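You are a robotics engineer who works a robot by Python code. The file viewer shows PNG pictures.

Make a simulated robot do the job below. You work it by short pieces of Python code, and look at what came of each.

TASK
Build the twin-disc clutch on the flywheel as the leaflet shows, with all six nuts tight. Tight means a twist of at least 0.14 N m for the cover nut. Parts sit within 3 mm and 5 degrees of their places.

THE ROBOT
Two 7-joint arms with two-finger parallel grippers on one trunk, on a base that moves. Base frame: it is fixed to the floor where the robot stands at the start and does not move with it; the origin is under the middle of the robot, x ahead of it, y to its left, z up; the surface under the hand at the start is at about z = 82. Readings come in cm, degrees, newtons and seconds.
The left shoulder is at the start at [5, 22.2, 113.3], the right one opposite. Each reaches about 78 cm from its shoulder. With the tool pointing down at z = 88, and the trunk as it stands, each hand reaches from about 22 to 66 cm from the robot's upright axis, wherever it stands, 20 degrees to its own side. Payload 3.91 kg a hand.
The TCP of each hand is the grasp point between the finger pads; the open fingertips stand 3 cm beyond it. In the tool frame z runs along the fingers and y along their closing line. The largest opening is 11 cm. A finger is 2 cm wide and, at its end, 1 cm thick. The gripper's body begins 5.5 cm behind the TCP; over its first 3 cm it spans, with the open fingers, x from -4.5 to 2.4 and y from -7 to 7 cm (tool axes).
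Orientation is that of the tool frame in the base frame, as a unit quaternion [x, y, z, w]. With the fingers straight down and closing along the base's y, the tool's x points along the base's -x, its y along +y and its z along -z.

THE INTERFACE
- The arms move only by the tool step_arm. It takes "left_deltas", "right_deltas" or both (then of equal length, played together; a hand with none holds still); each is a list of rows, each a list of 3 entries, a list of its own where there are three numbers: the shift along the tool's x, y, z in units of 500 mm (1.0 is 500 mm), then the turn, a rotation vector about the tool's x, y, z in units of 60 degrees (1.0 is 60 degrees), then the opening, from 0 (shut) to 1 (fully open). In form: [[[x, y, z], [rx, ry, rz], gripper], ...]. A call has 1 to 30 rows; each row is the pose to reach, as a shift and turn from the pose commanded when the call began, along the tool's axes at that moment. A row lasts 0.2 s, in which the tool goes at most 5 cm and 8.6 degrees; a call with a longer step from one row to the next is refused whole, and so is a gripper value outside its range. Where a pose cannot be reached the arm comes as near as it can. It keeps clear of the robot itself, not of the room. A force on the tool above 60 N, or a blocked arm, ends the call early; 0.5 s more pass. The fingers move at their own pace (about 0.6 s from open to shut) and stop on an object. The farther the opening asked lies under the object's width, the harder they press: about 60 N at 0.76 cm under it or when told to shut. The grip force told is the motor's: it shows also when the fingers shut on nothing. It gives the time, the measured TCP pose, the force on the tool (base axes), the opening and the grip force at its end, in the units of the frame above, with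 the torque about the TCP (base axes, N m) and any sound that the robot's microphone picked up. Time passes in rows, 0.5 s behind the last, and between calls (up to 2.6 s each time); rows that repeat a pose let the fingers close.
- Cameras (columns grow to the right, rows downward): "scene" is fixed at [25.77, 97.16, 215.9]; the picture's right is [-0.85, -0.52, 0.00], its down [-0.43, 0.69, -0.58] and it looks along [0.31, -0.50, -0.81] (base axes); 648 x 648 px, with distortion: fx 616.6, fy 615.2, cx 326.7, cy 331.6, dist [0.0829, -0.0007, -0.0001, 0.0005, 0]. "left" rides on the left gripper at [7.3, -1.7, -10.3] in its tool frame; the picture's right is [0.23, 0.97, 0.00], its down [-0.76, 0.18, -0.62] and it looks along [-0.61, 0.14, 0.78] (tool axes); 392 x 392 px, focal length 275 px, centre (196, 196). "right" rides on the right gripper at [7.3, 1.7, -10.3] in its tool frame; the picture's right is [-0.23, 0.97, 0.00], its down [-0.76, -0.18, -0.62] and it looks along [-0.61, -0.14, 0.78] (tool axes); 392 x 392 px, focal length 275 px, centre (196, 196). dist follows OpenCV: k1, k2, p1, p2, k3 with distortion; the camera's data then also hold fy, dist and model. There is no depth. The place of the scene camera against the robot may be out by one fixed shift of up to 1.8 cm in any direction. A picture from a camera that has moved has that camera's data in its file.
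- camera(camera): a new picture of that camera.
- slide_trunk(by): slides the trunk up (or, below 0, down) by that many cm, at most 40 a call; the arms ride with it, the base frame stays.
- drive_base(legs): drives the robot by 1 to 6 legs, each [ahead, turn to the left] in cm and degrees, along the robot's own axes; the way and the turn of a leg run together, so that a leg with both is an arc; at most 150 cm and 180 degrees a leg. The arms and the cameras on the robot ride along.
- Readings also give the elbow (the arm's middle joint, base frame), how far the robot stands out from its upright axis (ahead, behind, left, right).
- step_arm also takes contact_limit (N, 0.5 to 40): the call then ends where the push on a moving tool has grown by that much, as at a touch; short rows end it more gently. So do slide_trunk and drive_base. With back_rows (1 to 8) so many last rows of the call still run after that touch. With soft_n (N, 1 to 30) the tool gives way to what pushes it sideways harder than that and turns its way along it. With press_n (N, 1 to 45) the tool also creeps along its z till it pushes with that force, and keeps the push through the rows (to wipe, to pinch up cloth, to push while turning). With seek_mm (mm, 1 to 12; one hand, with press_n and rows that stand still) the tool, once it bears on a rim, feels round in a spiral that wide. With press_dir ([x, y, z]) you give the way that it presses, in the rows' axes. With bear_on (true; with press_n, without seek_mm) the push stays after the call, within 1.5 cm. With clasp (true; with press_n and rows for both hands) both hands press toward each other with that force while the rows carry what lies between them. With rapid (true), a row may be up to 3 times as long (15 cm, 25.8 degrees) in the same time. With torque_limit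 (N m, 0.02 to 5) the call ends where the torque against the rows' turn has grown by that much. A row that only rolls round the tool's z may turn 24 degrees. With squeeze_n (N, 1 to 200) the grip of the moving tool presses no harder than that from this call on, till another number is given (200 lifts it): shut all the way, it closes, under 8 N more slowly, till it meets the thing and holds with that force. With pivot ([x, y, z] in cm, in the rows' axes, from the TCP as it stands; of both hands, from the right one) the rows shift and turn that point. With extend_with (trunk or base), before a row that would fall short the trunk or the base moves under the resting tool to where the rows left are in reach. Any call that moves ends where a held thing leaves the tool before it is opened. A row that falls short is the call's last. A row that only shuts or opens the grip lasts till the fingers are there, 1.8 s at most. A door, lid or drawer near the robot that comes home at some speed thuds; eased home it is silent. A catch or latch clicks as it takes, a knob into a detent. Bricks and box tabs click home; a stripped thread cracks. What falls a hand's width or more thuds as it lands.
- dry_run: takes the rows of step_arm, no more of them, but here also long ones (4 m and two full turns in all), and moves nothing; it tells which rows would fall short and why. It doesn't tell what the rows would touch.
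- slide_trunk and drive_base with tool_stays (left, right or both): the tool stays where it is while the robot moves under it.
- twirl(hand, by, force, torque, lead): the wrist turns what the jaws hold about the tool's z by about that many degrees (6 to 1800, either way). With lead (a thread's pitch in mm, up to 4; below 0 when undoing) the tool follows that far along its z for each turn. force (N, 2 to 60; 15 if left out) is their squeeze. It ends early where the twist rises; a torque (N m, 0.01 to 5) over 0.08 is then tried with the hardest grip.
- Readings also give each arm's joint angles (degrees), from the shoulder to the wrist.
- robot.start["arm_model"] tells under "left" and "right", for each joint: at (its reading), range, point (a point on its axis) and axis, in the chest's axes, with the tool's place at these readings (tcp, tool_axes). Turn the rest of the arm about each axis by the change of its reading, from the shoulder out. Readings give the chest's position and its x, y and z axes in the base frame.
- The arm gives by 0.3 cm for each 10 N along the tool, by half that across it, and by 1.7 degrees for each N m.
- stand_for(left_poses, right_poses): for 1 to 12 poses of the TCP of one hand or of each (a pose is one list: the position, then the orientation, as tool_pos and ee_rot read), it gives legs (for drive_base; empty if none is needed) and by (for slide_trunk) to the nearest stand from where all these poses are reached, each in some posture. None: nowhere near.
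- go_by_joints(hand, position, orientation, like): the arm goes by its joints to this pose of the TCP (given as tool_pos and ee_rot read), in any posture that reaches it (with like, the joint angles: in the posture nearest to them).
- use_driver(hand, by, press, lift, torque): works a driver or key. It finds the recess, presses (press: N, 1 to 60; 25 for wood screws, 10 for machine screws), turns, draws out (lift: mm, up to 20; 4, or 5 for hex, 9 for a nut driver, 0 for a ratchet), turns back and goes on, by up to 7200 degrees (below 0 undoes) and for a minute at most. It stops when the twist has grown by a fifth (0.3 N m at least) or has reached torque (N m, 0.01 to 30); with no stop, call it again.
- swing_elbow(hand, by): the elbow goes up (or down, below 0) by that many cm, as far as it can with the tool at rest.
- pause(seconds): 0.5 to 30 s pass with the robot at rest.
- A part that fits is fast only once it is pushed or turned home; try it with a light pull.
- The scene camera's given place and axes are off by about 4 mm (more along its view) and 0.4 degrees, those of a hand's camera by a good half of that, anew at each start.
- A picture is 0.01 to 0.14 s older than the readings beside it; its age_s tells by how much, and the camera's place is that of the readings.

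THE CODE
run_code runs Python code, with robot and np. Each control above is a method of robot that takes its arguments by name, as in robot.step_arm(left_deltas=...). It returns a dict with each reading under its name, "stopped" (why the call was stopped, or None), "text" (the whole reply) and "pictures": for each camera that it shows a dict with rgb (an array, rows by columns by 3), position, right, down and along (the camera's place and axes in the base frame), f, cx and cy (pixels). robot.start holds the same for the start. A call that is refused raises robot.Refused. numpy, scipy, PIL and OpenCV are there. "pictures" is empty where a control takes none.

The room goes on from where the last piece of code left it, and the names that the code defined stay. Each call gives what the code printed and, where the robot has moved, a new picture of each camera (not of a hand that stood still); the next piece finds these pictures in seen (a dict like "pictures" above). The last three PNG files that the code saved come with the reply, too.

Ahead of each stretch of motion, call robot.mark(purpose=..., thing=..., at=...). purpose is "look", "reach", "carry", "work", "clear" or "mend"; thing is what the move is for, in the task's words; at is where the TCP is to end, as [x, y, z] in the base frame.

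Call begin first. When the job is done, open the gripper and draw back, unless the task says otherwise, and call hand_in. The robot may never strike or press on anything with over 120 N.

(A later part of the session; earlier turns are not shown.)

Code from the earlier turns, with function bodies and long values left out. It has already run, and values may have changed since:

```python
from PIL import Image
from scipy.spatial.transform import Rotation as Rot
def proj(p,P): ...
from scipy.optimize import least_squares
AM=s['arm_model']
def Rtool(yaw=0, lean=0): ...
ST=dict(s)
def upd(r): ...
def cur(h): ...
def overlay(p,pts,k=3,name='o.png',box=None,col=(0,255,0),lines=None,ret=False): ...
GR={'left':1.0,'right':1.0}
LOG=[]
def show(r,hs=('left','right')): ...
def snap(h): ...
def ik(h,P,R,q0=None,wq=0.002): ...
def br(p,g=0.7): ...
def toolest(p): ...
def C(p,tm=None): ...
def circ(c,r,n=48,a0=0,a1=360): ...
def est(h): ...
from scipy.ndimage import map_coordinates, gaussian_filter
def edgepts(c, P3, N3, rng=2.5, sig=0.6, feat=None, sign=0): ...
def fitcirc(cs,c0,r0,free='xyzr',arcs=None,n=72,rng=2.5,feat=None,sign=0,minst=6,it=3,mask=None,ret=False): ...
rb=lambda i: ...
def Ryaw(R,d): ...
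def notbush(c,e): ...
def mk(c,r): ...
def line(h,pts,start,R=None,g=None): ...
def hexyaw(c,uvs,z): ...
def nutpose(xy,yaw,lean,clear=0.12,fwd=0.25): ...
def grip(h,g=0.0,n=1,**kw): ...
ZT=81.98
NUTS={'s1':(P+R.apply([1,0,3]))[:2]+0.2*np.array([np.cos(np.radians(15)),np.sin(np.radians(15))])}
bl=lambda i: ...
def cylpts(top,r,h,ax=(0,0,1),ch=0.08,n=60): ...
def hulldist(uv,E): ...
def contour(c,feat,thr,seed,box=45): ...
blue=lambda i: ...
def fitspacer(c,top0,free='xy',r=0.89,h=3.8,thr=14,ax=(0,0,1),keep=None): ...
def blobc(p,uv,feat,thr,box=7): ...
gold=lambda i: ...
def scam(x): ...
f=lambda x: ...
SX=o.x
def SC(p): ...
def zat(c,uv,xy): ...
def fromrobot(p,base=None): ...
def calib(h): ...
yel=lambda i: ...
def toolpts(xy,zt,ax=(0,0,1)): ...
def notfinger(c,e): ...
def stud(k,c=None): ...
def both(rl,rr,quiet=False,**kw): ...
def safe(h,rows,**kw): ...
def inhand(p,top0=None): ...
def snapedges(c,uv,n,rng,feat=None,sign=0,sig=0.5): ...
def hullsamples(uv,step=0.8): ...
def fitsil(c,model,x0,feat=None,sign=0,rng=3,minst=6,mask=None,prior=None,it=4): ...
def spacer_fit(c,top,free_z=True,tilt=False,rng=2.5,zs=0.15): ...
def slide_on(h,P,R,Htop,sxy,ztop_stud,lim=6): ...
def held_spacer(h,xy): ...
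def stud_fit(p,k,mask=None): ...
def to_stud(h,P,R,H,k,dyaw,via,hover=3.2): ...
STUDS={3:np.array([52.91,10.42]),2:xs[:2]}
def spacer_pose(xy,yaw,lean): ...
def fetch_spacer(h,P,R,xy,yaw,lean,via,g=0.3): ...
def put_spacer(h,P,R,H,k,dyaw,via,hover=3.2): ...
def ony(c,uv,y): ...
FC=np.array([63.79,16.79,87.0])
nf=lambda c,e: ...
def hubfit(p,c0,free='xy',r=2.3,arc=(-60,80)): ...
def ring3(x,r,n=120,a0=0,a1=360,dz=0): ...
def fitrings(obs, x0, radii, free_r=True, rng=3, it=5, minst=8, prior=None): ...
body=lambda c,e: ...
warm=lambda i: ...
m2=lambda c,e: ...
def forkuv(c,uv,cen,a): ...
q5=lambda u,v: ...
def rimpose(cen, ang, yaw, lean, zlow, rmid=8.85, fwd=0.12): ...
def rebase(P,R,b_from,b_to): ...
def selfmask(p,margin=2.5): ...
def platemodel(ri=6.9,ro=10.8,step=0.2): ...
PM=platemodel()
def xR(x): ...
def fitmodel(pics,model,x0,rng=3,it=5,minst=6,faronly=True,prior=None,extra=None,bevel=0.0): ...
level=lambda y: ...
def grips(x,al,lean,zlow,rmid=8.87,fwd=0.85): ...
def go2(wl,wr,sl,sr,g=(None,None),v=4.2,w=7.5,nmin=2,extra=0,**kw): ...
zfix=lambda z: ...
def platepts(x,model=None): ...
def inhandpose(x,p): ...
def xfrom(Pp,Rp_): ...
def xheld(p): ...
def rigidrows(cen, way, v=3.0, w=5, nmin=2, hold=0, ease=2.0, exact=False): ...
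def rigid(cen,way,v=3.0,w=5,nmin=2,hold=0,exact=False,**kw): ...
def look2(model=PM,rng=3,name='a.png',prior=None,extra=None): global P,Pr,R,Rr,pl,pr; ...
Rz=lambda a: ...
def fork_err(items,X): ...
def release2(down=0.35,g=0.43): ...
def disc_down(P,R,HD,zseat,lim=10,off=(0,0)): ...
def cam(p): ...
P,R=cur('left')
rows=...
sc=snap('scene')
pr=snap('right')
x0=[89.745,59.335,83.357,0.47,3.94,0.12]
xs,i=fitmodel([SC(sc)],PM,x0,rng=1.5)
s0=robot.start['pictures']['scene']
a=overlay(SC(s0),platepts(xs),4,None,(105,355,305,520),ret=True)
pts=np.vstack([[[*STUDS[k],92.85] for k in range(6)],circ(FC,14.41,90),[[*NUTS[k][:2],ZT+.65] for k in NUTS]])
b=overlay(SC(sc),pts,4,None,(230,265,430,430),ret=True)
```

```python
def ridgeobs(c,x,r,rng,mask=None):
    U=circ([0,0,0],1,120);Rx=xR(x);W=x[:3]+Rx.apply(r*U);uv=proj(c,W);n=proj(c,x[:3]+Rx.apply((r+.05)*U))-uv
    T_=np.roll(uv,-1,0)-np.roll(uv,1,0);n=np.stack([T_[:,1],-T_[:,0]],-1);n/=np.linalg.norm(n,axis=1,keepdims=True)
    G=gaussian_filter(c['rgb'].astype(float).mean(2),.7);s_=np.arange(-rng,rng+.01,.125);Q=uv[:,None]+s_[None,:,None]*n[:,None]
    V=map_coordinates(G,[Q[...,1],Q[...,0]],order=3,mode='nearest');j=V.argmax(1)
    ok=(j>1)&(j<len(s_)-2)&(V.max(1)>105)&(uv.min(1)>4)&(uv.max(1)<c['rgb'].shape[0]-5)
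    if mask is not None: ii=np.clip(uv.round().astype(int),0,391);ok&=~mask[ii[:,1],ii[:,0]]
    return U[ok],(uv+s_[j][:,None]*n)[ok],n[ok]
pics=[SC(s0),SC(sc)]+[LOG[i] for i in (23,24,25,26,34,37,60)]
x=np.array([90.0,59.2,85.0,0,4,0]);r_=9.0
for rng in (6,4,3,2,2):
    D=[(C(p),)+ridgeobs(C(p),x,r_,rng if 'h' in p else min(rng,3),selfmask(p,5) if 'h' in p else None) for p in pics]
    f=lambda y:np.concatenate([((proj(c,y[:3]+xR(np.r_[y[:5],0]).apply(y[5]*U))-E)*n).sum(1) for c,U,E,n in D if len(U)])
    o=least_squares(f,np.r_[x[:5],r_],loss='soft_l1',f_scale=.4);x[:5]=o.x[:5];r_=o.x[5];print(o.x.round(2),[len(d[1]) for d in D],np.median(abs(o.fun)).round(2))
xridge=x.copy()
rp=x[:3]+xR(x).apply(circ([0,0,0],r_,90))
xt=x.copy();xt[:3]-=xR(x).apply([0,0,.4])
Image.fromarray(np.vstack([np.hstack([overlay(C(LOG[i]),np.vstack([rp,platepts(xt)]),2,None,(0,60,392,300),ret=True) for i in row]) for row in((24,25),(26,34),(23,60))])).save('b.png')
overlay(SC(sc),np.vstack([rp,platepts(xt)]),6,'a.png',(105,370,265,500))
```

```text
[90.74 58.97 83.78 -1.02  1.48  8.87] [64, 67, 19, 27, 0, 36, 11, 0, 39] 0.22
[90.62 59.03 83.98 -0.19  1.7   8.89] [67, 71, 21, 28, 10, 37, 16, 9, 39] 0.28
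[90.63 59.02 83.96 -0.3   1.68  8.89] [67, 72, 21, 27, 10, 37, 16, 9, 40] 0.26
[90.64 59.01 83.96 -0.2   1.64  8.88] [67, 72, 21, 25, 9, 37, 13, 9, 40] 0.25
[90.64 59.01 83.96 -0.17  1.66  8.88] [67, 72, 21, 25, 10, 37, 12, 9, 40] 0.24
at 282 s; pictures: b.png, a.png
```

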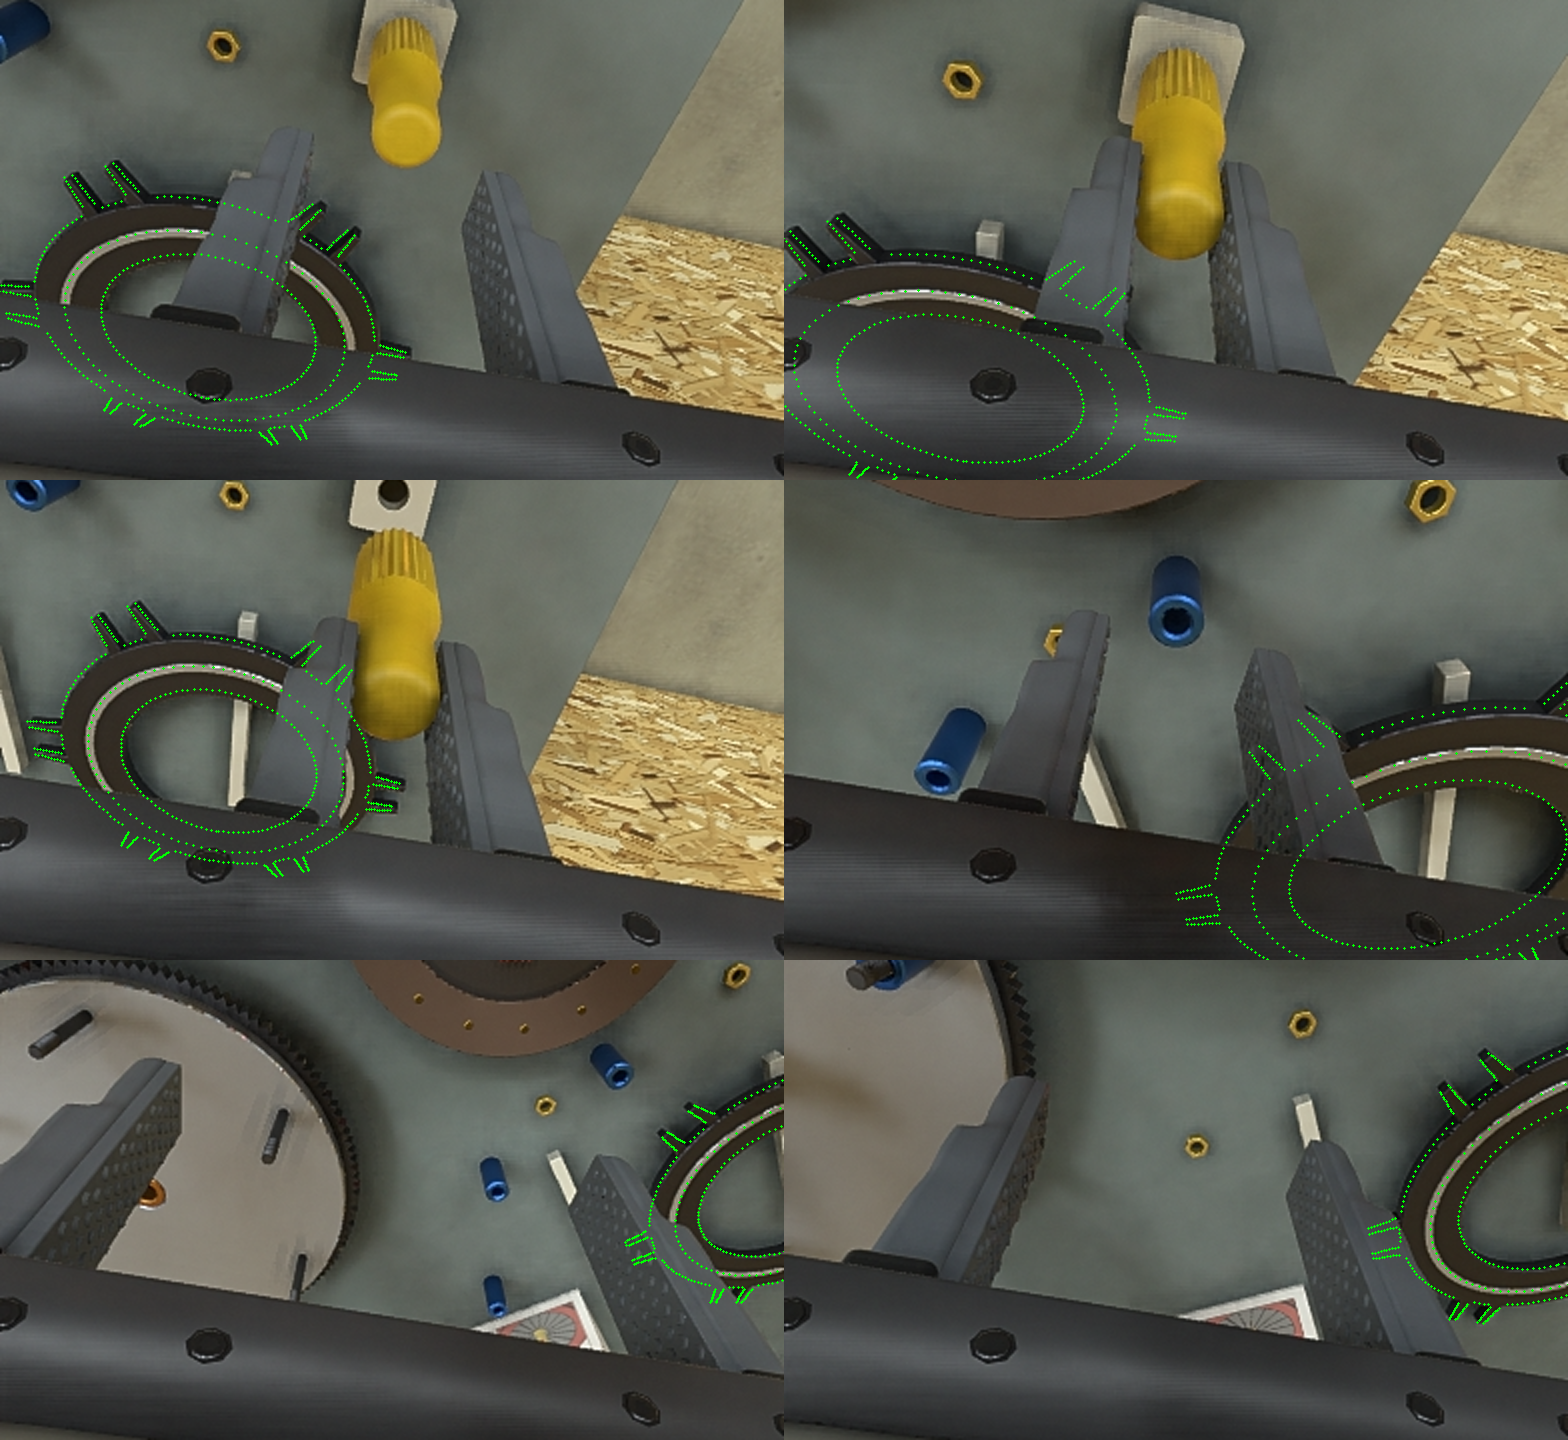

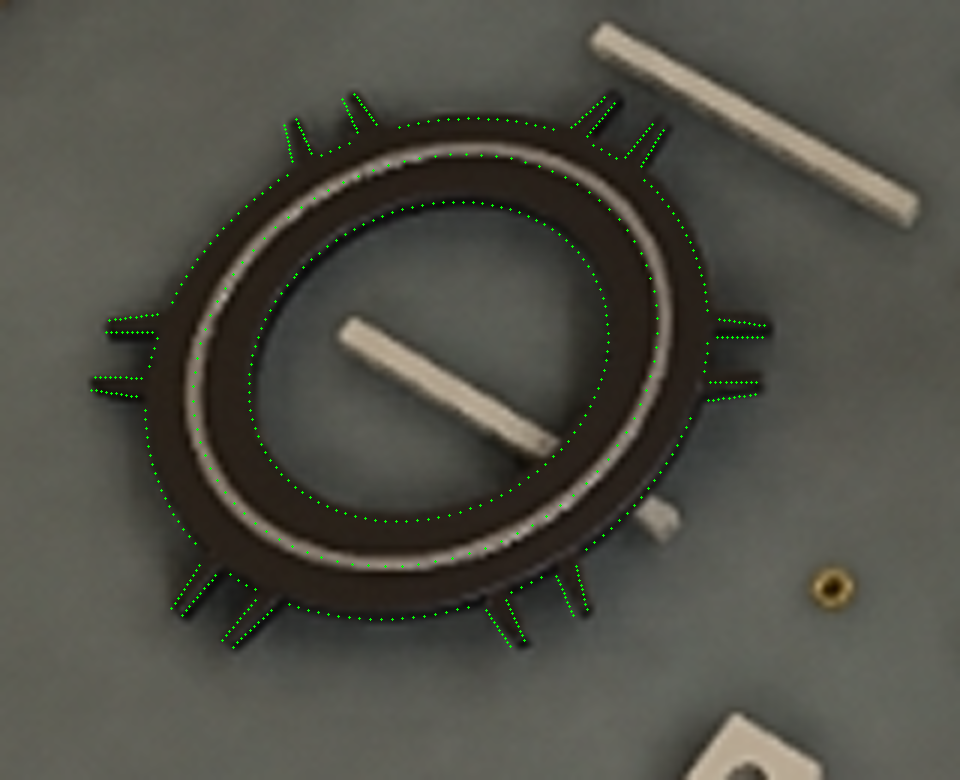

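```python
xd=np.array([90.64,59.01,83.7,0,2.5,0.3])
print({h:AM[h]['range'] for h in AM})
b0=ST['robot x, y, heading'];print(ST['chest position'],ST['chest axes'],ST['trunk travel left (down, up)'],ST['stands out'])
def ikb(h,P,R,b,q0=None,dz=0):
    P2,R2=rebase(np.array(P)-[0,0,dz],R,b,ST['robot x, y, heading']);return ik(h,P2,R2,q0)
for b,hp in(((25.5,44,16),-36),((25.5,44,20),-36),((25.5,48,18),-40),((25.5,41,20),-33)):
    print('base',b)
    for lean in(22,):
        for nm,xx,al,zl,bb in(('pick',xd,120,82.4,b),('lift',xd-[10,3,0,0,0,0],120,99,b),('place',np.r_[FC[:2],90.7,0,0,0],60,89.6,(b[0],b[1],hp)),('above',np.r_[FC[:2],90.7,0,0,0],60,99,(b[0],b[1],hp))):
            g=grips(xx,al,lean,zl)
            for h,(P_,R_) in zip(('left','right'),g):
                q,e,el=ikb(h,P_,R_,bb);print('  ',nm,h,P_.round(1),q,e,el[2])
```

```text
{'left': [[-66.0, 170.0], [-23.0, 147.0], [-147.0, 147.0], [2.0, 144.0], [-164.0, 164.0], [-115.0, 115.0], [-172.0, 172.0]], 'right': [[-66.0, 170.0], [-23.0, 147.0], [-147.0, 147.0], [2.0, 144.0], [-164.0, 164.0], [-115.0, 115.0], [-172.0, 172.0]]}
[25.03, -5.44, 113.05] [[0.8654, 0.5011, 0.0001], [-0.5011, 0.8654, 0.0], [0.0, -0.0001, 1.0]] [-37.1, 11.1] [49.3, 29.3, 32.2, 54.0]
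base (25.5, 44, 16)
   pick left [85.3 66.1 85.6] [  82.4    1.2  -98.3   43.9 -109.3   67.7 -116.5] 0.0 108.8
   pick right [94.2 50.8 85.6] [  79.8    8.2  -89.3   32.9  -99.5   59.5 -167.8] 0.01 107.8
   lift left [ 75.3  63.1 102.2] [  98.    16.7  -88.2   85.  -104.6   91.8  -98.1] 0.0 117.2
   lift right [ 84.2  47.8 102.2] [  95.6   30.8  -85.7   82.7  -99.7   80.3 -141.8] 0.0 115.8
   place left [67.3 25.  92.8] [  87.1   32.3  -92.   113.  -115.6   86.7  -91.9] 0.0 111.7
   place right [58.4  9.6 92.8] [  87.1   33.1  -91.8  109.6 -114.4   80.6 -107.4] 0.0 111.7
   above left [ 67.3  25.  102.2] [  96.2   31.8  -83.9  111.7 -103.6   95.   -95.4] 0.0 116.1
   above right [ 58.4   9.6 102.2] [  97.3   32.7  -85.6  108.3 -102.2   88.2 -110.7] 0.0 116.5
base (25.5, 44, 20)
   pick left [85.3 66.1 85.6] [  81.7   -8.2  -98.5   32.2 -106.9   66.1 -123.1] 0.0 108.5
   pick right [94.2 50.8 85.6] [  79.8   17.9  -90.1   44.2 -101.5   59.8 -161.3] 0.0 107.9
   lift left [ 75.3  63.1 102.2] [  98.2   10.8  -88.6   80.1 -104.2   90.3 -100.8] 0.0 117.4
   lift right [ 84.2  47.8 102.2] [  95.6   37.3  -85.5   87.6 -100.1   81.2 -139.6] 0.0 115.6
   place left [67.3 25.  92.8] [  87.1   32.3  -92.   113.  -115.6   86.7  -91.9] 0.0 111.7
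   place right [58.4  9.6 92.8] [  87.1   33.1  -91.8  109.6 -114.4   80.6 -107.4] 0.0 111.7
   above left [ 67.3  25.  102.2] [  96.2   31.8  -83.9  111.7 -103.6   95.   -95.4] 0.0 116.1
   above right [ 58.4   9.6 102.2] [  97.3   32.7  -85.6  108.3 -102.2   88.2 -110.7] 0.0 116.5
base (25.5, 48, 18)
   pick left [85.3 66.1 85.6] [  81.9   -9.   -99.1   35.1 -108.    67.8 -117.3] 0.0 108.6
   pick right [94.2 50.8 85.6] [  79.6   21.6  -89.8   48.4 -101.2   59.7 -163.1] 0.0 107.9
   lift left [ 75.3  63.1 102.2] [  98.6    7.7  -88.7   80.  -103.9   91.7  -96. ] 0.0 117.6
   lift right [ 84.2  47.8 102.2] [  95.2   41.   -84.9   89.9  -99.2   80.8 -143. ] 0.0 115.4
   place left [67.3 25.  92.8] [  87.5   30.5  -92.3  108.3 -115.1   86.8  -90.8] 0.0 111.8
   place right [58.4  9.6 92.8] [  87.3   31.5  -91.7  102.2 -112.5   77.  -116.7] 0.0 111.8
   above left [ 67.3  25.  102.2] [  96.6   30.1  -84.9  107.  -104.1   95.1  -94.5] 0.0 116.3
   above right [ 58.4   9.6 102.2] [  96.8   31.   -85.9  100.9 -101.9   85.4 -119.9] 0.0 116.3
base (25.5, 41, 20)
   pick left [85.3 66.1 85.6] [  81.7   -4.5  -97.8   33.5 -106.7   65.4 -125.5] 0.0 108.5
   pick right [94.2 50.8 85.6] [  79.9   10.7  -89.9   35.3 -100.5   59.7 -163.3] 0.01 107.9
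   lift left [ 75.3  63.1 102.2] [  97.9   15.   -88.3   81.3 -104.4   89.7 -103.7] 0.0 117.1
   lift right [ 84.2  47.8 102.2] [  95.8   31.9  -86.1   83.3 -100.4   81.  -138.4] 0.0 115.9
   place left [67.3 25.  92.8] [  86.8   33.8  -91.9  116.3 -116.    86.5  -93.2] 0.0 111.6
   place right [58.4  9.6 92.8] [  87.    33.4  -91.9  114.2 -115.4   83.4 -100.6] 0.0 111.6
   above left [ 67.3  25.  102.2] [  95.9   33.3  -83.1  115.  -103.2   94.9  -96.7] 0.0 116.0
   above right [ 58.4   9.6 102.2] [  97.7   33.   -85.5  112.8 -102.1   90.4 -103.8] 0.0 116.7
at 282 s; pictures: none, as the robot has not moved
```

```python
b0=ST['robot x, y, heading'];hd=b0[2]
robot.mark(purpose='reach',thing='pressure plate',at=[85.3,66.1,85.6])
PL=fromrobot([46,5,103.2]);PR=fromrobot([47,-13.5,103.2]);Rt=Rtool(hd+10,22)
r=go2([(PL,Rt)],[(PR,Rt)],cur('left'),cur('right'),g=(0.47,0.47),v=3.5,w=6)
tx,ty,th=25.4,43.0,20.5
a=np.degrees(np.arctan2(ty-b0[1],tx-b0[0]));d=np.hypot(ty-b0[1],tx-b0[0])
legs=[[0,round(a-hd,1)],[round(d,1),0],[0,round(th-a,1)]];print(legs)
r=upd(robot.drive_base(legs=legs));show(r)
```

```text
t 283.2 stopped: None | base [24.98, -5.73, 30.2] chest z 113.01
  left [62.12, 21.81, 103.36] [-0.337, 0.922, 0.065, 0.181] F [0.5, -0.1, 0.9] T [-0.01, 0.0, 0.01] w 5.16 g 0.0 q [99.3, 22.7, -85.3, 103.9, -102.0, 96.2, -90.3] elb [37.47, 38.67, 117.77]
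  right [72.38, 6.43, 103.02] [-0.337, 0.923, 0.061, 0.177] F [0.0, 0.0, 0.0] T [-0.03, -0.02, -0.01] w 5.2 g 0.1 q [97.8, 41.8, -84.1, 110.6, -99.4, 87.4, -121.3] elb [69.64, -26.43, 116.13]
  * left joints allow a turn about the tool's z of [80.0, -270.0]
  * right joints allow a turn about the tool's z of [300.0, -50.0]
  * stops so far 1
[[0, np.float64(59.3)], [np.float64(48.7), 0], [0, np.float64(-69.0)]]
t 292.0 stopped: None | base [26.51, 44.03, 18.4] chest z 112.76
  left [68.12, 62.93, 103.26] [-0.24, 0.952, 0.046, 0.186] F [-0.1, -0.8, 0.1] T [0.01, 0.03, 0.01] w 5.16 g 0.1 q [99.2, 22.7, -85.3, 103.7, -102.0, 96.2, -90.4] elb [47.49, 84.22, 117.53]
  right [74.72, 45.53, 103.26] [-0.242, 0.951, 0.046, 0.185] F [0.7, -0.8, 0.7] T [-0.01, 0.02, -0.02] w 5.2 g 0.0 q [97.6, 42.2, -83.9, 111.1, -99.6, 87.2, -121.3] elb [65.82, 14.0, 116.12]
  * stops so far 1
at 292 s; pictures: scene, right, left
```

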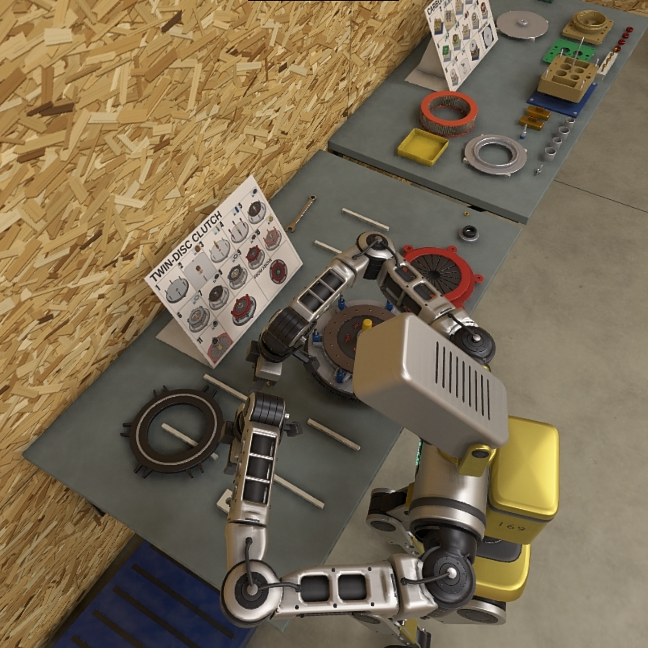

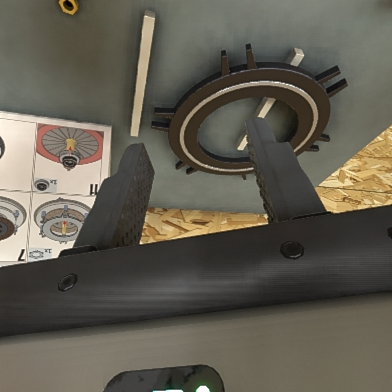

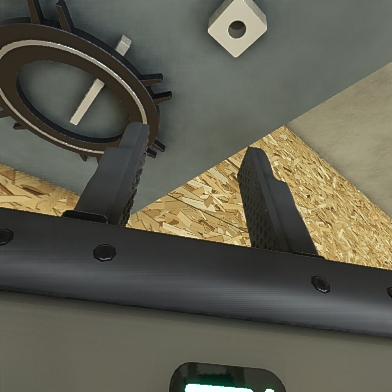

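```python
P,R,pl=est('left');Pr,Rr,pr=est('right');pa,pb=pl,pr
def ridgefit(pics,x,r_,rngs=(4,3,2,2),fixr=False,thr=105):
    x=np.array(x,float)
    for rng in rngs:
        D=[(C(p),)+ridgeobs(C(p),x,r_,rng if 'h' in p else min(rng,3),selfmask(p,5) if 'h' in p else None) for p in pics]
        f=lambda y:np.concatenate([((proj(c,y[:3]+xR(np.r_[y[:5],0]).apply(y[5]*U))-E)*n).sum(1) for c,U,E,n in D if len(U)]+[[(y[5]-r_)*(100 if fixr else 0)]])
        o=least_squares(f,np.r_[x[:5],r_],loss='soft_l1',f_scale=.4);x[:5]=o.x[:5];r_=o.x[5]
    print('ridge',o.x.round(2),[len(d[1]) for d in D],np.median(abs(o.fun)).round(2));return x,r_
x,r_=ridgefit([pl,pr],xridge,8.88)
x2,r2=ridgefit([pl,pr,SC(sc)],xridge,8.88)
xt=x2.copy();xt[:3]-=xR(x2).apply([0,0,.2])
a=overlay(C(pr),platepts(xt),5,None,(140,30,360,190),ret=True);b=overlay(C(pl),platepts(xt),5,None,(0,10,220,170),ret=True)
a0=overlay(C(pr),None,5,None,(140,30,360,190),ret=True);b0_=overlay(C(pl),None,5,None,(0,10,220,170),ret=True)
Image.fromarray(np.vstack([a,b])).save('a.png');Image.fromarray(np.vstack([a0,b0_])).save('b.png')
```

```text
ridge [90.62 59.23 83.93 -0.26  3.4   9.15] [65, 94] 0.25
ridge [90.39 59.08 84.15 -0.2   3.28  9.05] [66, 94, 71] 0.38
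at 292 s; pictures: a.png, b.png
```

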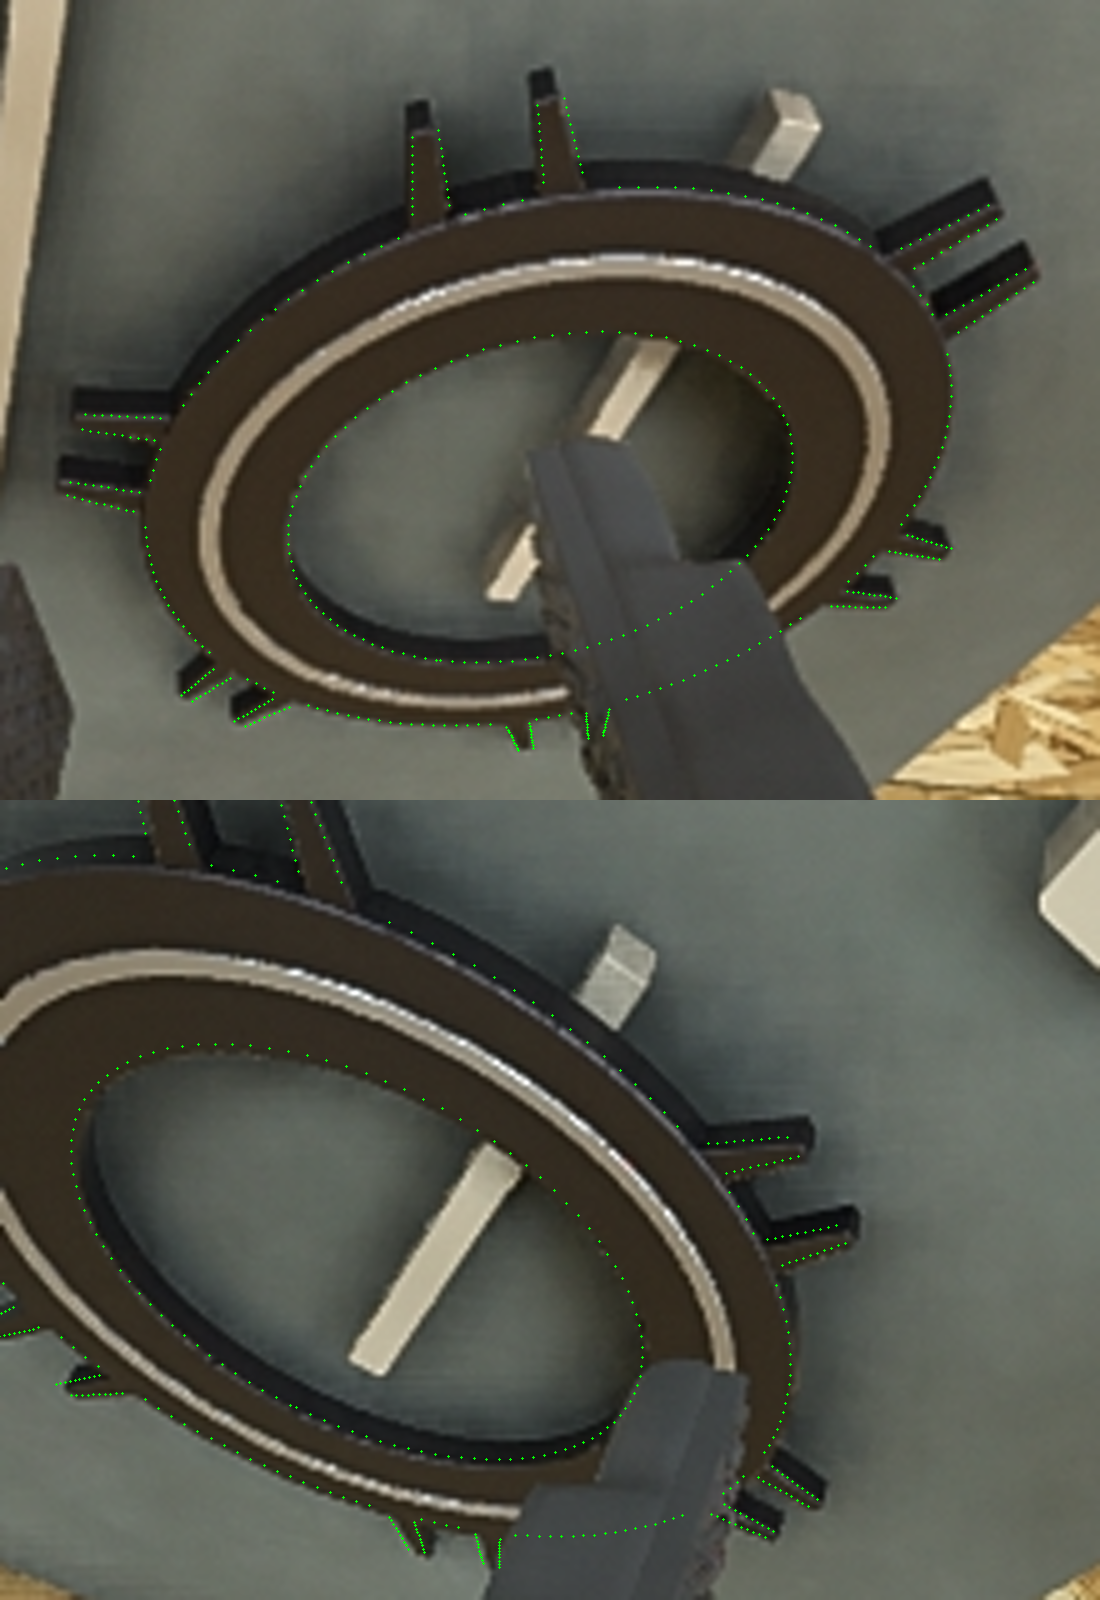

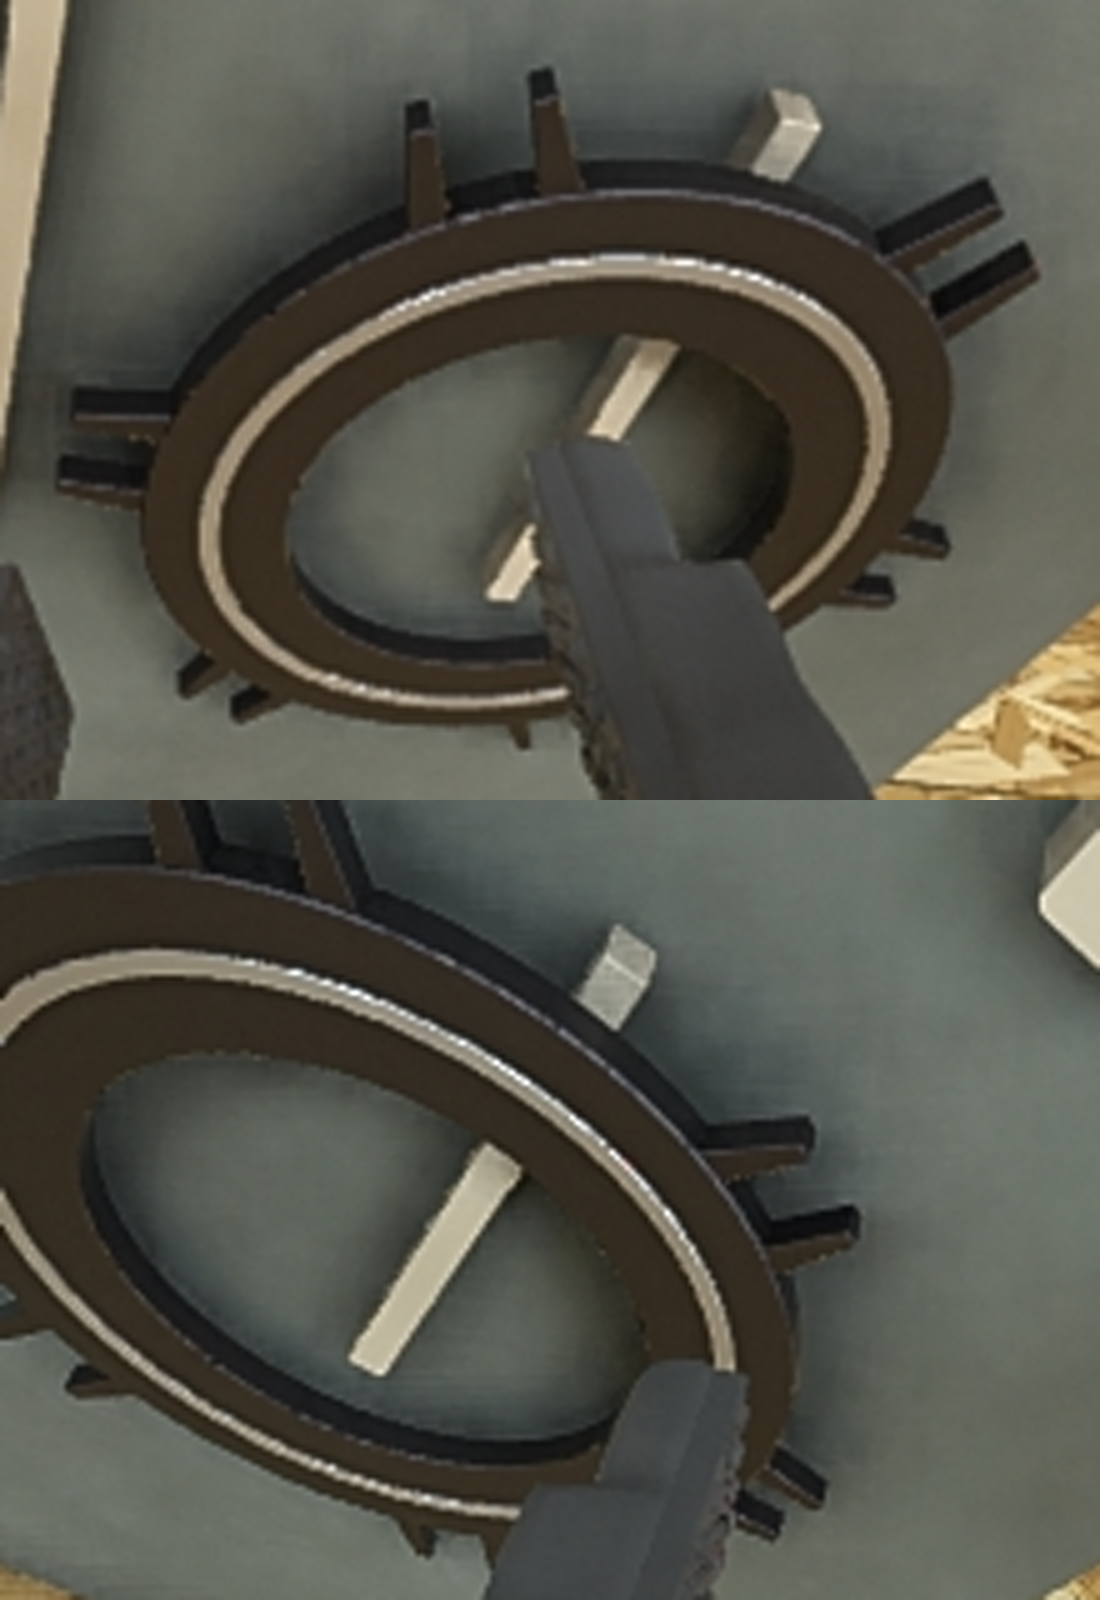

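```python
xt=np.array([90.62,59.2,83.8,-.26,3.4,0])
for pics in([pl],[pr],[pl,pr]):
    xx,i=fitmodel(pics,PM,xt,rng=2.5);print(xx,i)
xd=xx.copy()
# underside: silhouette edges that face the camera
M,N=PM
for q in (pl,pr):
    c=C(q);mk_=selfmask(q,4);res=[]
    for t in np.arange(.6,1.6,.05):
        W=xd[:3]+xR(xd).apply(M-[0,0,t]);NW=xR(xd).apply(N);V=W-c['position'];V/=np.linalg.norm(V,axis=1,keepdims=True)
        ok=(V*NW).sum(1)<-.35;uv=proj(c,W);uo=proj(c,W+.15*NW);ui=proj(c,W-.15*NW);ok&=(uv.min(1)>3)&(uv.max(1)<388);ii=np.clip(uv.round().astype(int),0,391);ok&=~mk_[ii[:,1],ii[:,0]]
        G=c['rgb'].astype(float).mean(2);s=lambda u:map_coordinates(G,[u[ok,1],u[ok,0]],order=1)
        res.append((round(t,2),round(float((s(uo)-s(ui)).mean()),1)))
    print(q['h'],sorted(res,key=lambda a:-a[1])[:4])
a=overlay(C(pr),platepts(xd),5,None,(140,30,360,190),ret=True);b=overlay(C(pl),platepts(xd),5,None,(0,10,220,170),ret=True)
Image.fromarray(np.vstack([a,b])).save('a.png')
```

```text
[90.522 59.201 83.942 -0.485  3.281 -0.171] ([266], np.float64(0.28))
[9.0280e+01 5.8920e+01 8.4114e+01 2.0000e-03 3.7660e+00 2.2500e-01] ([431], np.float64(0.3))
[9.0563e+01 5.9195e+01 8.3852e+01 4.8000e-02 3.1740e+00 1.3400e-01] ([255, 385], np.float64(0.41))
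left [(np.float64(0.9), 30.5), (np.float64(0.85), 30.1), (np.float64(0.95), 27.9), (np.float64(0.8), 26.6)]
right [(np.float64(0.95), 28.6), (np.float64(1.0), 27.7), (np.float64(0.9), 26.6), (np.float64(1.05), 24.6)]
at 292 s; pictures: a.png
```

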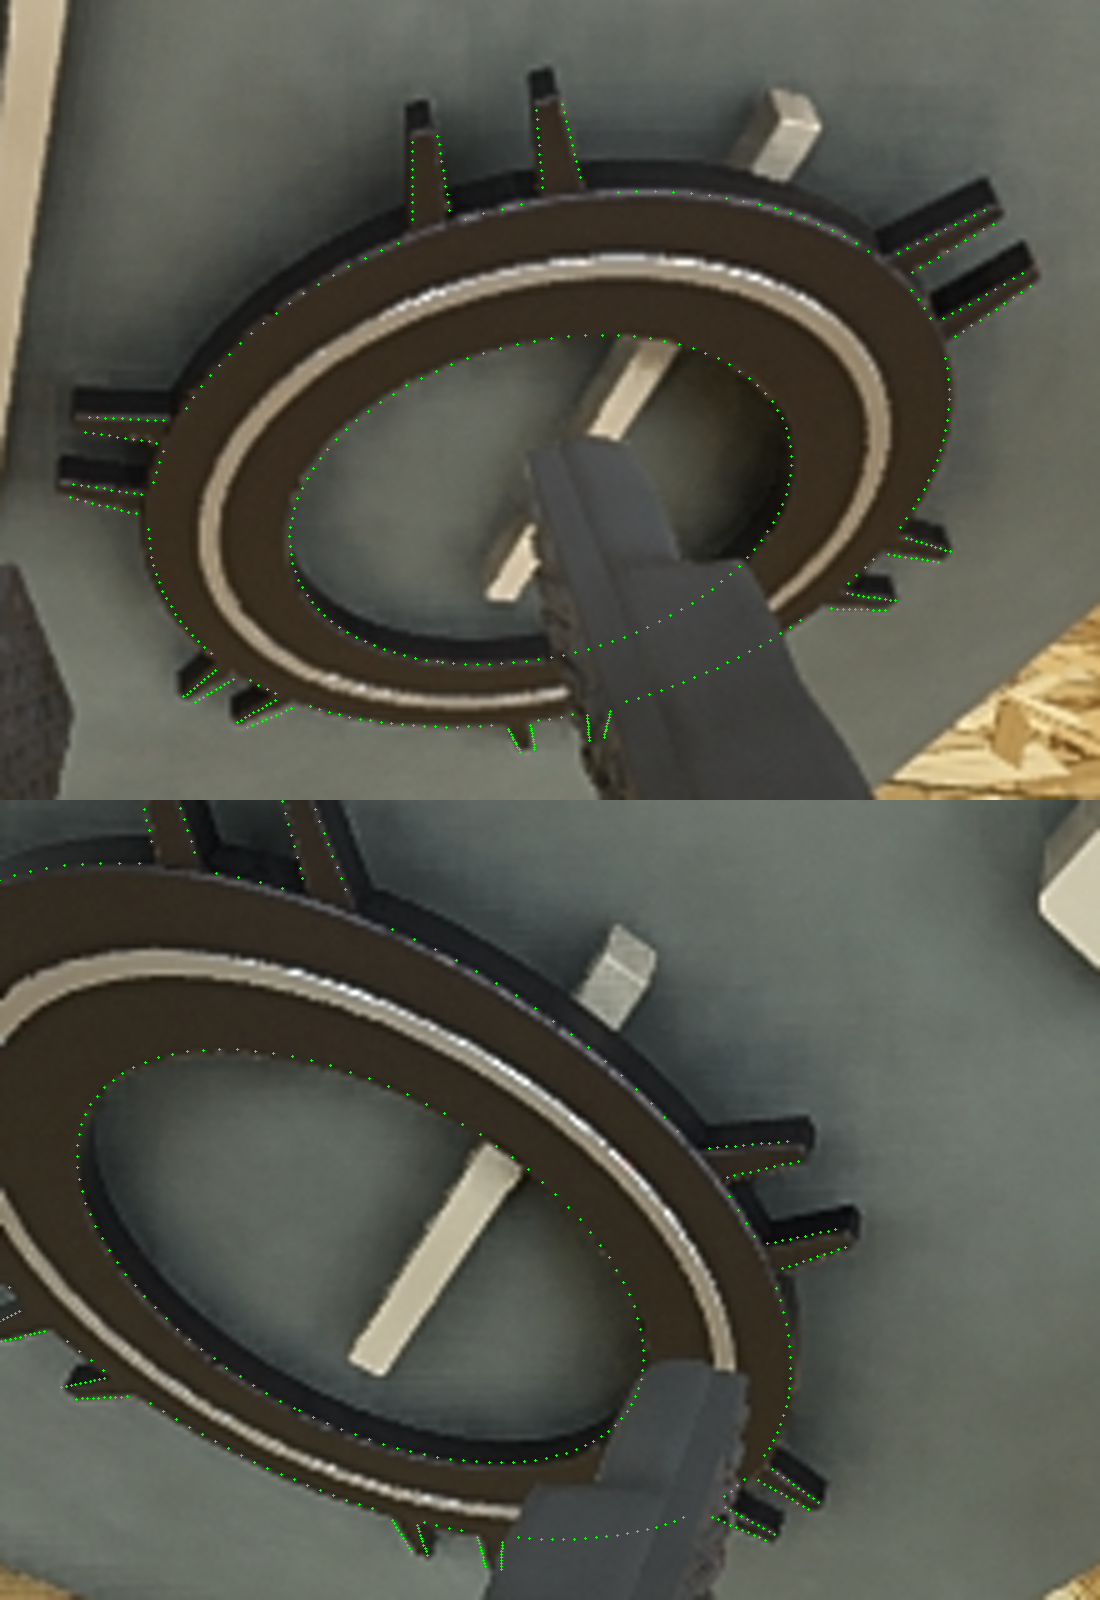

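```python
xd=np.array([90.5,59.15,83.87,-0.1,3.4,0.1]);TD=1.15
def tgrips(x,al,lean,under=TD-0.05,rmid=8.87,fwd=0.85):
    g=grips(np.r_[0,0,0,0,0,x[5]],al,lean,-under,rmid,fwd);Rt=Rot.from_rotvec(np.radians([x[3],x[4],0]))
    return [(x[:3]+Rt.apply(P_),Rt*R_) for P_,R_ in g]
gl,gr=tgrips(xd,120,24)
for h,(P_,R_) in zip(('left','right'),(gl,gr)): print(P_.round(2),ik(h,P_,R_),(P_+R_.apply([1,0,3])).round(2))
up=np.array([0,0,3.2])
robot.mark(purpose='reach',thing='pressure plate',at=gl[0].round(1).tolist())
r=go2([(gl[0]+[-3,-1,8],gl[1]),(gl[0]+up,gl[1])],[(gr[0]+[-3,-1,8],gr[1]),(gr[0]+up,gr[1])],cur('left'),cur('right'),v=4.0)
P,R,pl=est('left');Pr,Rr,pr=est('right')
for q in(pl,pr):
    xx,i=fitmodel([q],PM,xd,rng=3,prior=lambda y:np.r_[(y[3:5]-xd[3:5])*3]);print(xx.round(2),i)
Image.fromarray(np.hstack([overlay(C(q),platepts(xd),2,None,(0,0,392,280),ret=True) for q in (pl,pr)])).save('a.png')
```

```text
[85.18 66.25 86.22] (array([  82. ,   -2.6,  -94.7,   39.7, -110.8,   70.8, -121. ]), np.float64(0.0), array([ 52.8,  72.4, 108.5])) [85.26 66.4  83.07]
[94.06 50.9  85.72] (array([  79.4,   14.1,  -87. ,   40.9, -101.5,   61.8, -163.1]), np.float64(0.0), array([ 66.9,  28.2, 107.5])) [94.14 51.05 82.57]
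t 294.4 stopped: None | base [26.51, 44.03, 18.4] chest z 112.76
  left [85.17, 66.34, 89.43] [-0.253, 0.95, 0.062, 0.172] F [0.8, -2.1, -0.4] T [0.02, -0.01, 0.01] w 5.16 g 0.0 q [85.0, -1.3, -93.5, 42.7, -109.9, 74.2, -120.5] elb [52.79, 73.16, 110.09]
  right [94.19, 51.07, 88.73] [-0.25, 0.951, 0.058, 0.173] F [0.5, -0.6, -0.1] T [-0.02, -0.01, 0.0] w 5.2 g 0.0 q [82.1, 14.8, -86.6, 42.7, -101.3, 64.8, -162.1] elb [67.35, 27.84, 108.77]
  * left joints allow a turn about the tool's z of [50.0, -300.0]
  * right joints allow a turn about the tool's z of [340.0, -10.0]
  * stops so far 1
[90.75 59.31 83.91 -0.15  3.41  0.99] ([190], np.float64(0.17))
[ 9.072e+01  5.908e+01  8.393e+01  8.000e-02  3.850e+00 -6.700e-01] ([172], np.float64(0.18))
at 294 s; pictures: scene, right, left, a.png
```

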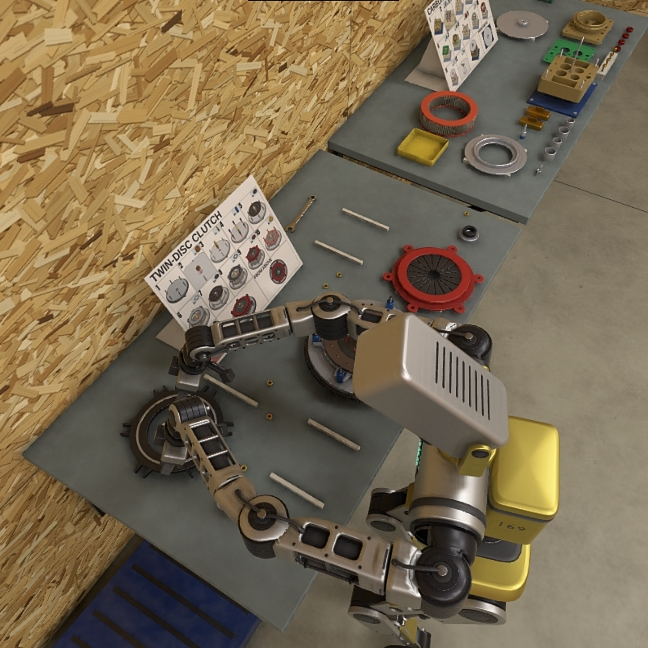

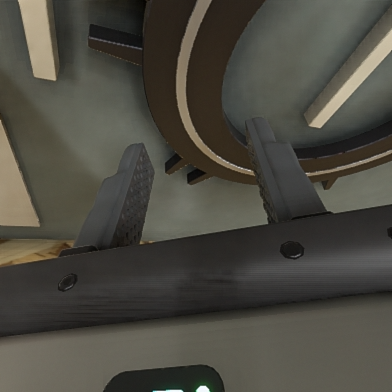

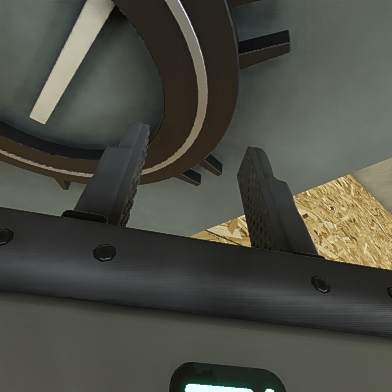

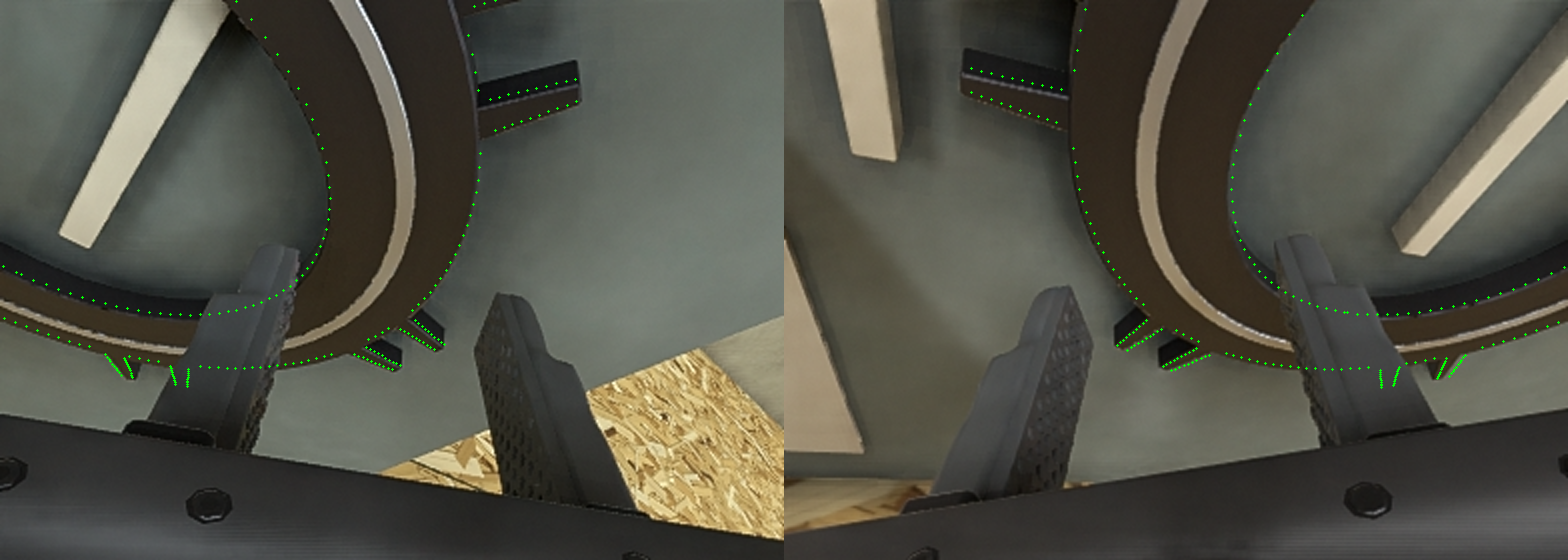

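```python
xd=np.array([90.73,59.2,83.9,-0.05,3.5,0.15])
gl=tgrips(xd+[0,.06,0,0,0,0],120,24)[0];gr=tgrips(xd-[0,.06,0,0,0,0],120,24)[1]
r=go2([gl],[gr],(P,R),(Pr,Rr),v=1.5,nmin=3,contact_limit=8)
Z0=[[0,0,0],[0,0,0],0.0]
P,R,pl=est('left');Pr,Rr,pr=est('right');print(P-gl[0],Pr-gr[0])
if r['stopped'] is None:
    r=both([Z0],[Z0],squeeze_n=200)
```

```text
t 296.2 stopped: None | base [26.51, 44.03, 18.4] chest z 112.76
  left [85.48, 66.24, 86.31] [-0.254, 0.95, 0.062, 0.172] F [-0.7, 0.0, -0.2] T [0.02, 0.02, 0.0] w 5.16 g 0.0 q [81.9, -3.6, -94.6, 37.7, -110.7, 70.7, -121.8] elb [53.1, 71.73, 108.66]
  right [94.33, 50.87, 85.88] [-0.255, 0.95, 0.064, 0.172] F [0.3, 0.9, 0.0] T [0.01, 0.01, -0.02] w 5.2 g 0.0 q [79.3, 13.8, -86.6, 39.6, -101.0, 61.8, -164.6] elb [66.8, 28.36, 107.76]
  * left joints allow a turn about the tool's z of [50.0, -300.0]
  * right joints allow a turn about the tool's z of [340.0, 0.0]
  * stops so far 1
[ 0.1664094  -0.05693652  0.07406885] [ 0.02770546 -0.01764495  0.12793508]
t 297.1 stopped: None | base [26.51, 44.03, 18.4] chest z 112.76
  left [85.32, 66.28, 86.33] [-0.259, 0.949, 0.063, 0.171] F [-1.2, -0.3, 0.8] T [0.15, 0.16, 0.31] w 4.0 g 59.5 q [81.9, -3.6, -94.6, 38.0, -110.8, 71.1, -121.1] elb [53.15, 71.97, 108.7]
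  right [94.33, 50.91, 85.89] [-0.239, 0.954, 0.062, 0.173] F [1.0, 2.9, 1.0] T [-0.06, 0.0, -0.93] w 3.94 g 58.4 q [79.4, 13.7, -86.8, 39.9, -101.5, 61.8, -162.1] elb [66.8, 28.36, 107.76]
  * left joints allow a turn about the tool's z of [50.0, -300.0]
  * right joints allow a turn about the tool's z of [340.0, 0.0]
  * stops so far 1
at 297 s; pictures: scene, right, left
```

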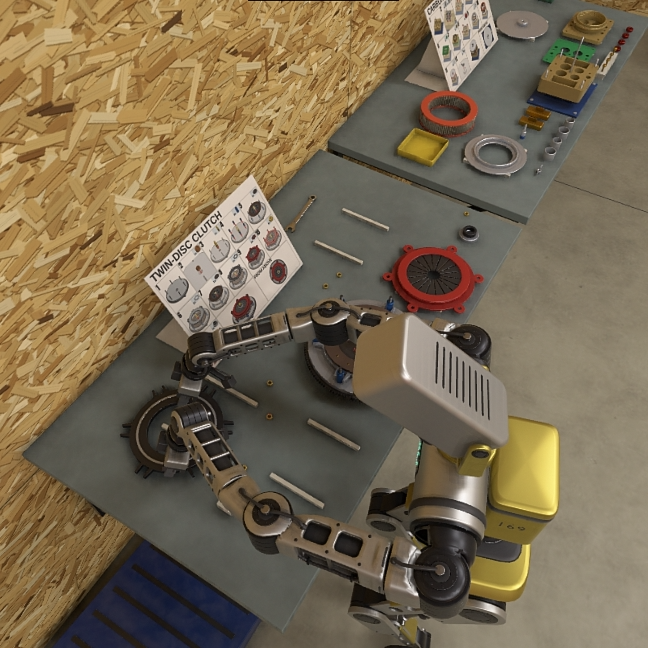

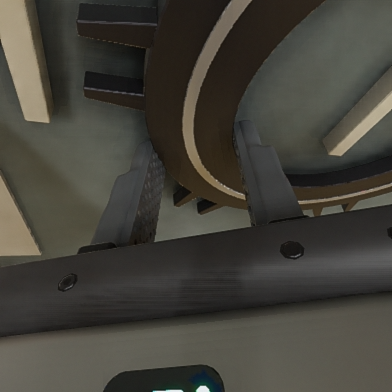

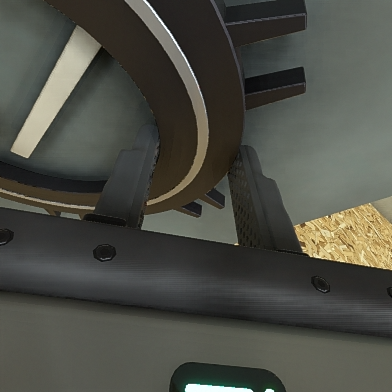

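```python
P,R,pl=est('left');Pr,Rr,pr=est('right');X={}
for q in(pl,pr):
    xx,i=fitmodel([q],PM,xd,rng=3,prior=lambda y:np.r_[(y[3:5]-xd[3:5])*2,(y[2]-xd[2])*10]);print(xx.round(2),i);X[q['h']]=xx
HP={q['h']:inhandpose(X[q['h']],q) for q in(pl,pr)}
CMD={'left':(P,gl[1]),'right':(Pr,gr[1])}
robot.mark(purpose='carry',thing='pressure plate',at=[67.3,25,92.8])
Rl=Rot.from_rotvec(np.radians([-xd[3],-xd[4],0]))
r=rigid(xd[:3],[(np.array([0,0,1.0]),Rot.identity()),(np.array([0,0,4.0]),Rl)],v=1.5,nmin=4,hold=1)
X=look2()
```

```text
[90.74 59.24 83.8   0.18  3.19 -0.6 ] ([73], np.float64(0.18))
[90.87 59.08 83.79  0.29  3.68  0.69] ([156], np.float64(0.2))
t 298.7 stopped: None | base [26.51, 44.03, 18.4] chest z 112.88
  left [85.36, 66.1, 89.85] [-0.259, 0.944, 0.053, 0.196] F [-2.7, -2.3, -7.6] T [-0.17, -0.01, 0.44] w 4.0 g 60.0 q [85.5, 1.1, -94.2, 48.1, -111.5, 72.5, -116.0] elb [52.9, 74.17, 110.34]
  right [94.41, 50.87, 90.1] [-0.241, 0.949, 0.049, 0.199] F [3.4, 1.6, -11.9] T [-0.26, 0.0, -1.07] w 3.9 g 58.6 q [83.4, 17.8, -88.0, 49.4, -104.4, 64.0, -156.2] elb [67.5, 26.37, 109.56]
  * left joints allow a turn about the tool's z of [50.0, -300.0]
  * right joints allow a turn about the tool's z of [340.0, -10.0]
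  * stops so far 1
left rigid [ 9.084e+01  5.903e+01  8.761e+01 -2.200e-01  4.000e-02 -8.600e-01] fit [ 9.076e+01  5.897e+01  8.772e+01 -4.000e-01  4.000e-02 -5.400e-01] ([69], np.float64(0.18))
right rigid [91.09 58.98 87.61 -0.35  0.34  0.62] fit [91.03 58.98 87.67 -0.15  0.53  0.76] ([152], np.float64(0.19))
at 299 s; pictures: scene, right, left, a.png
```

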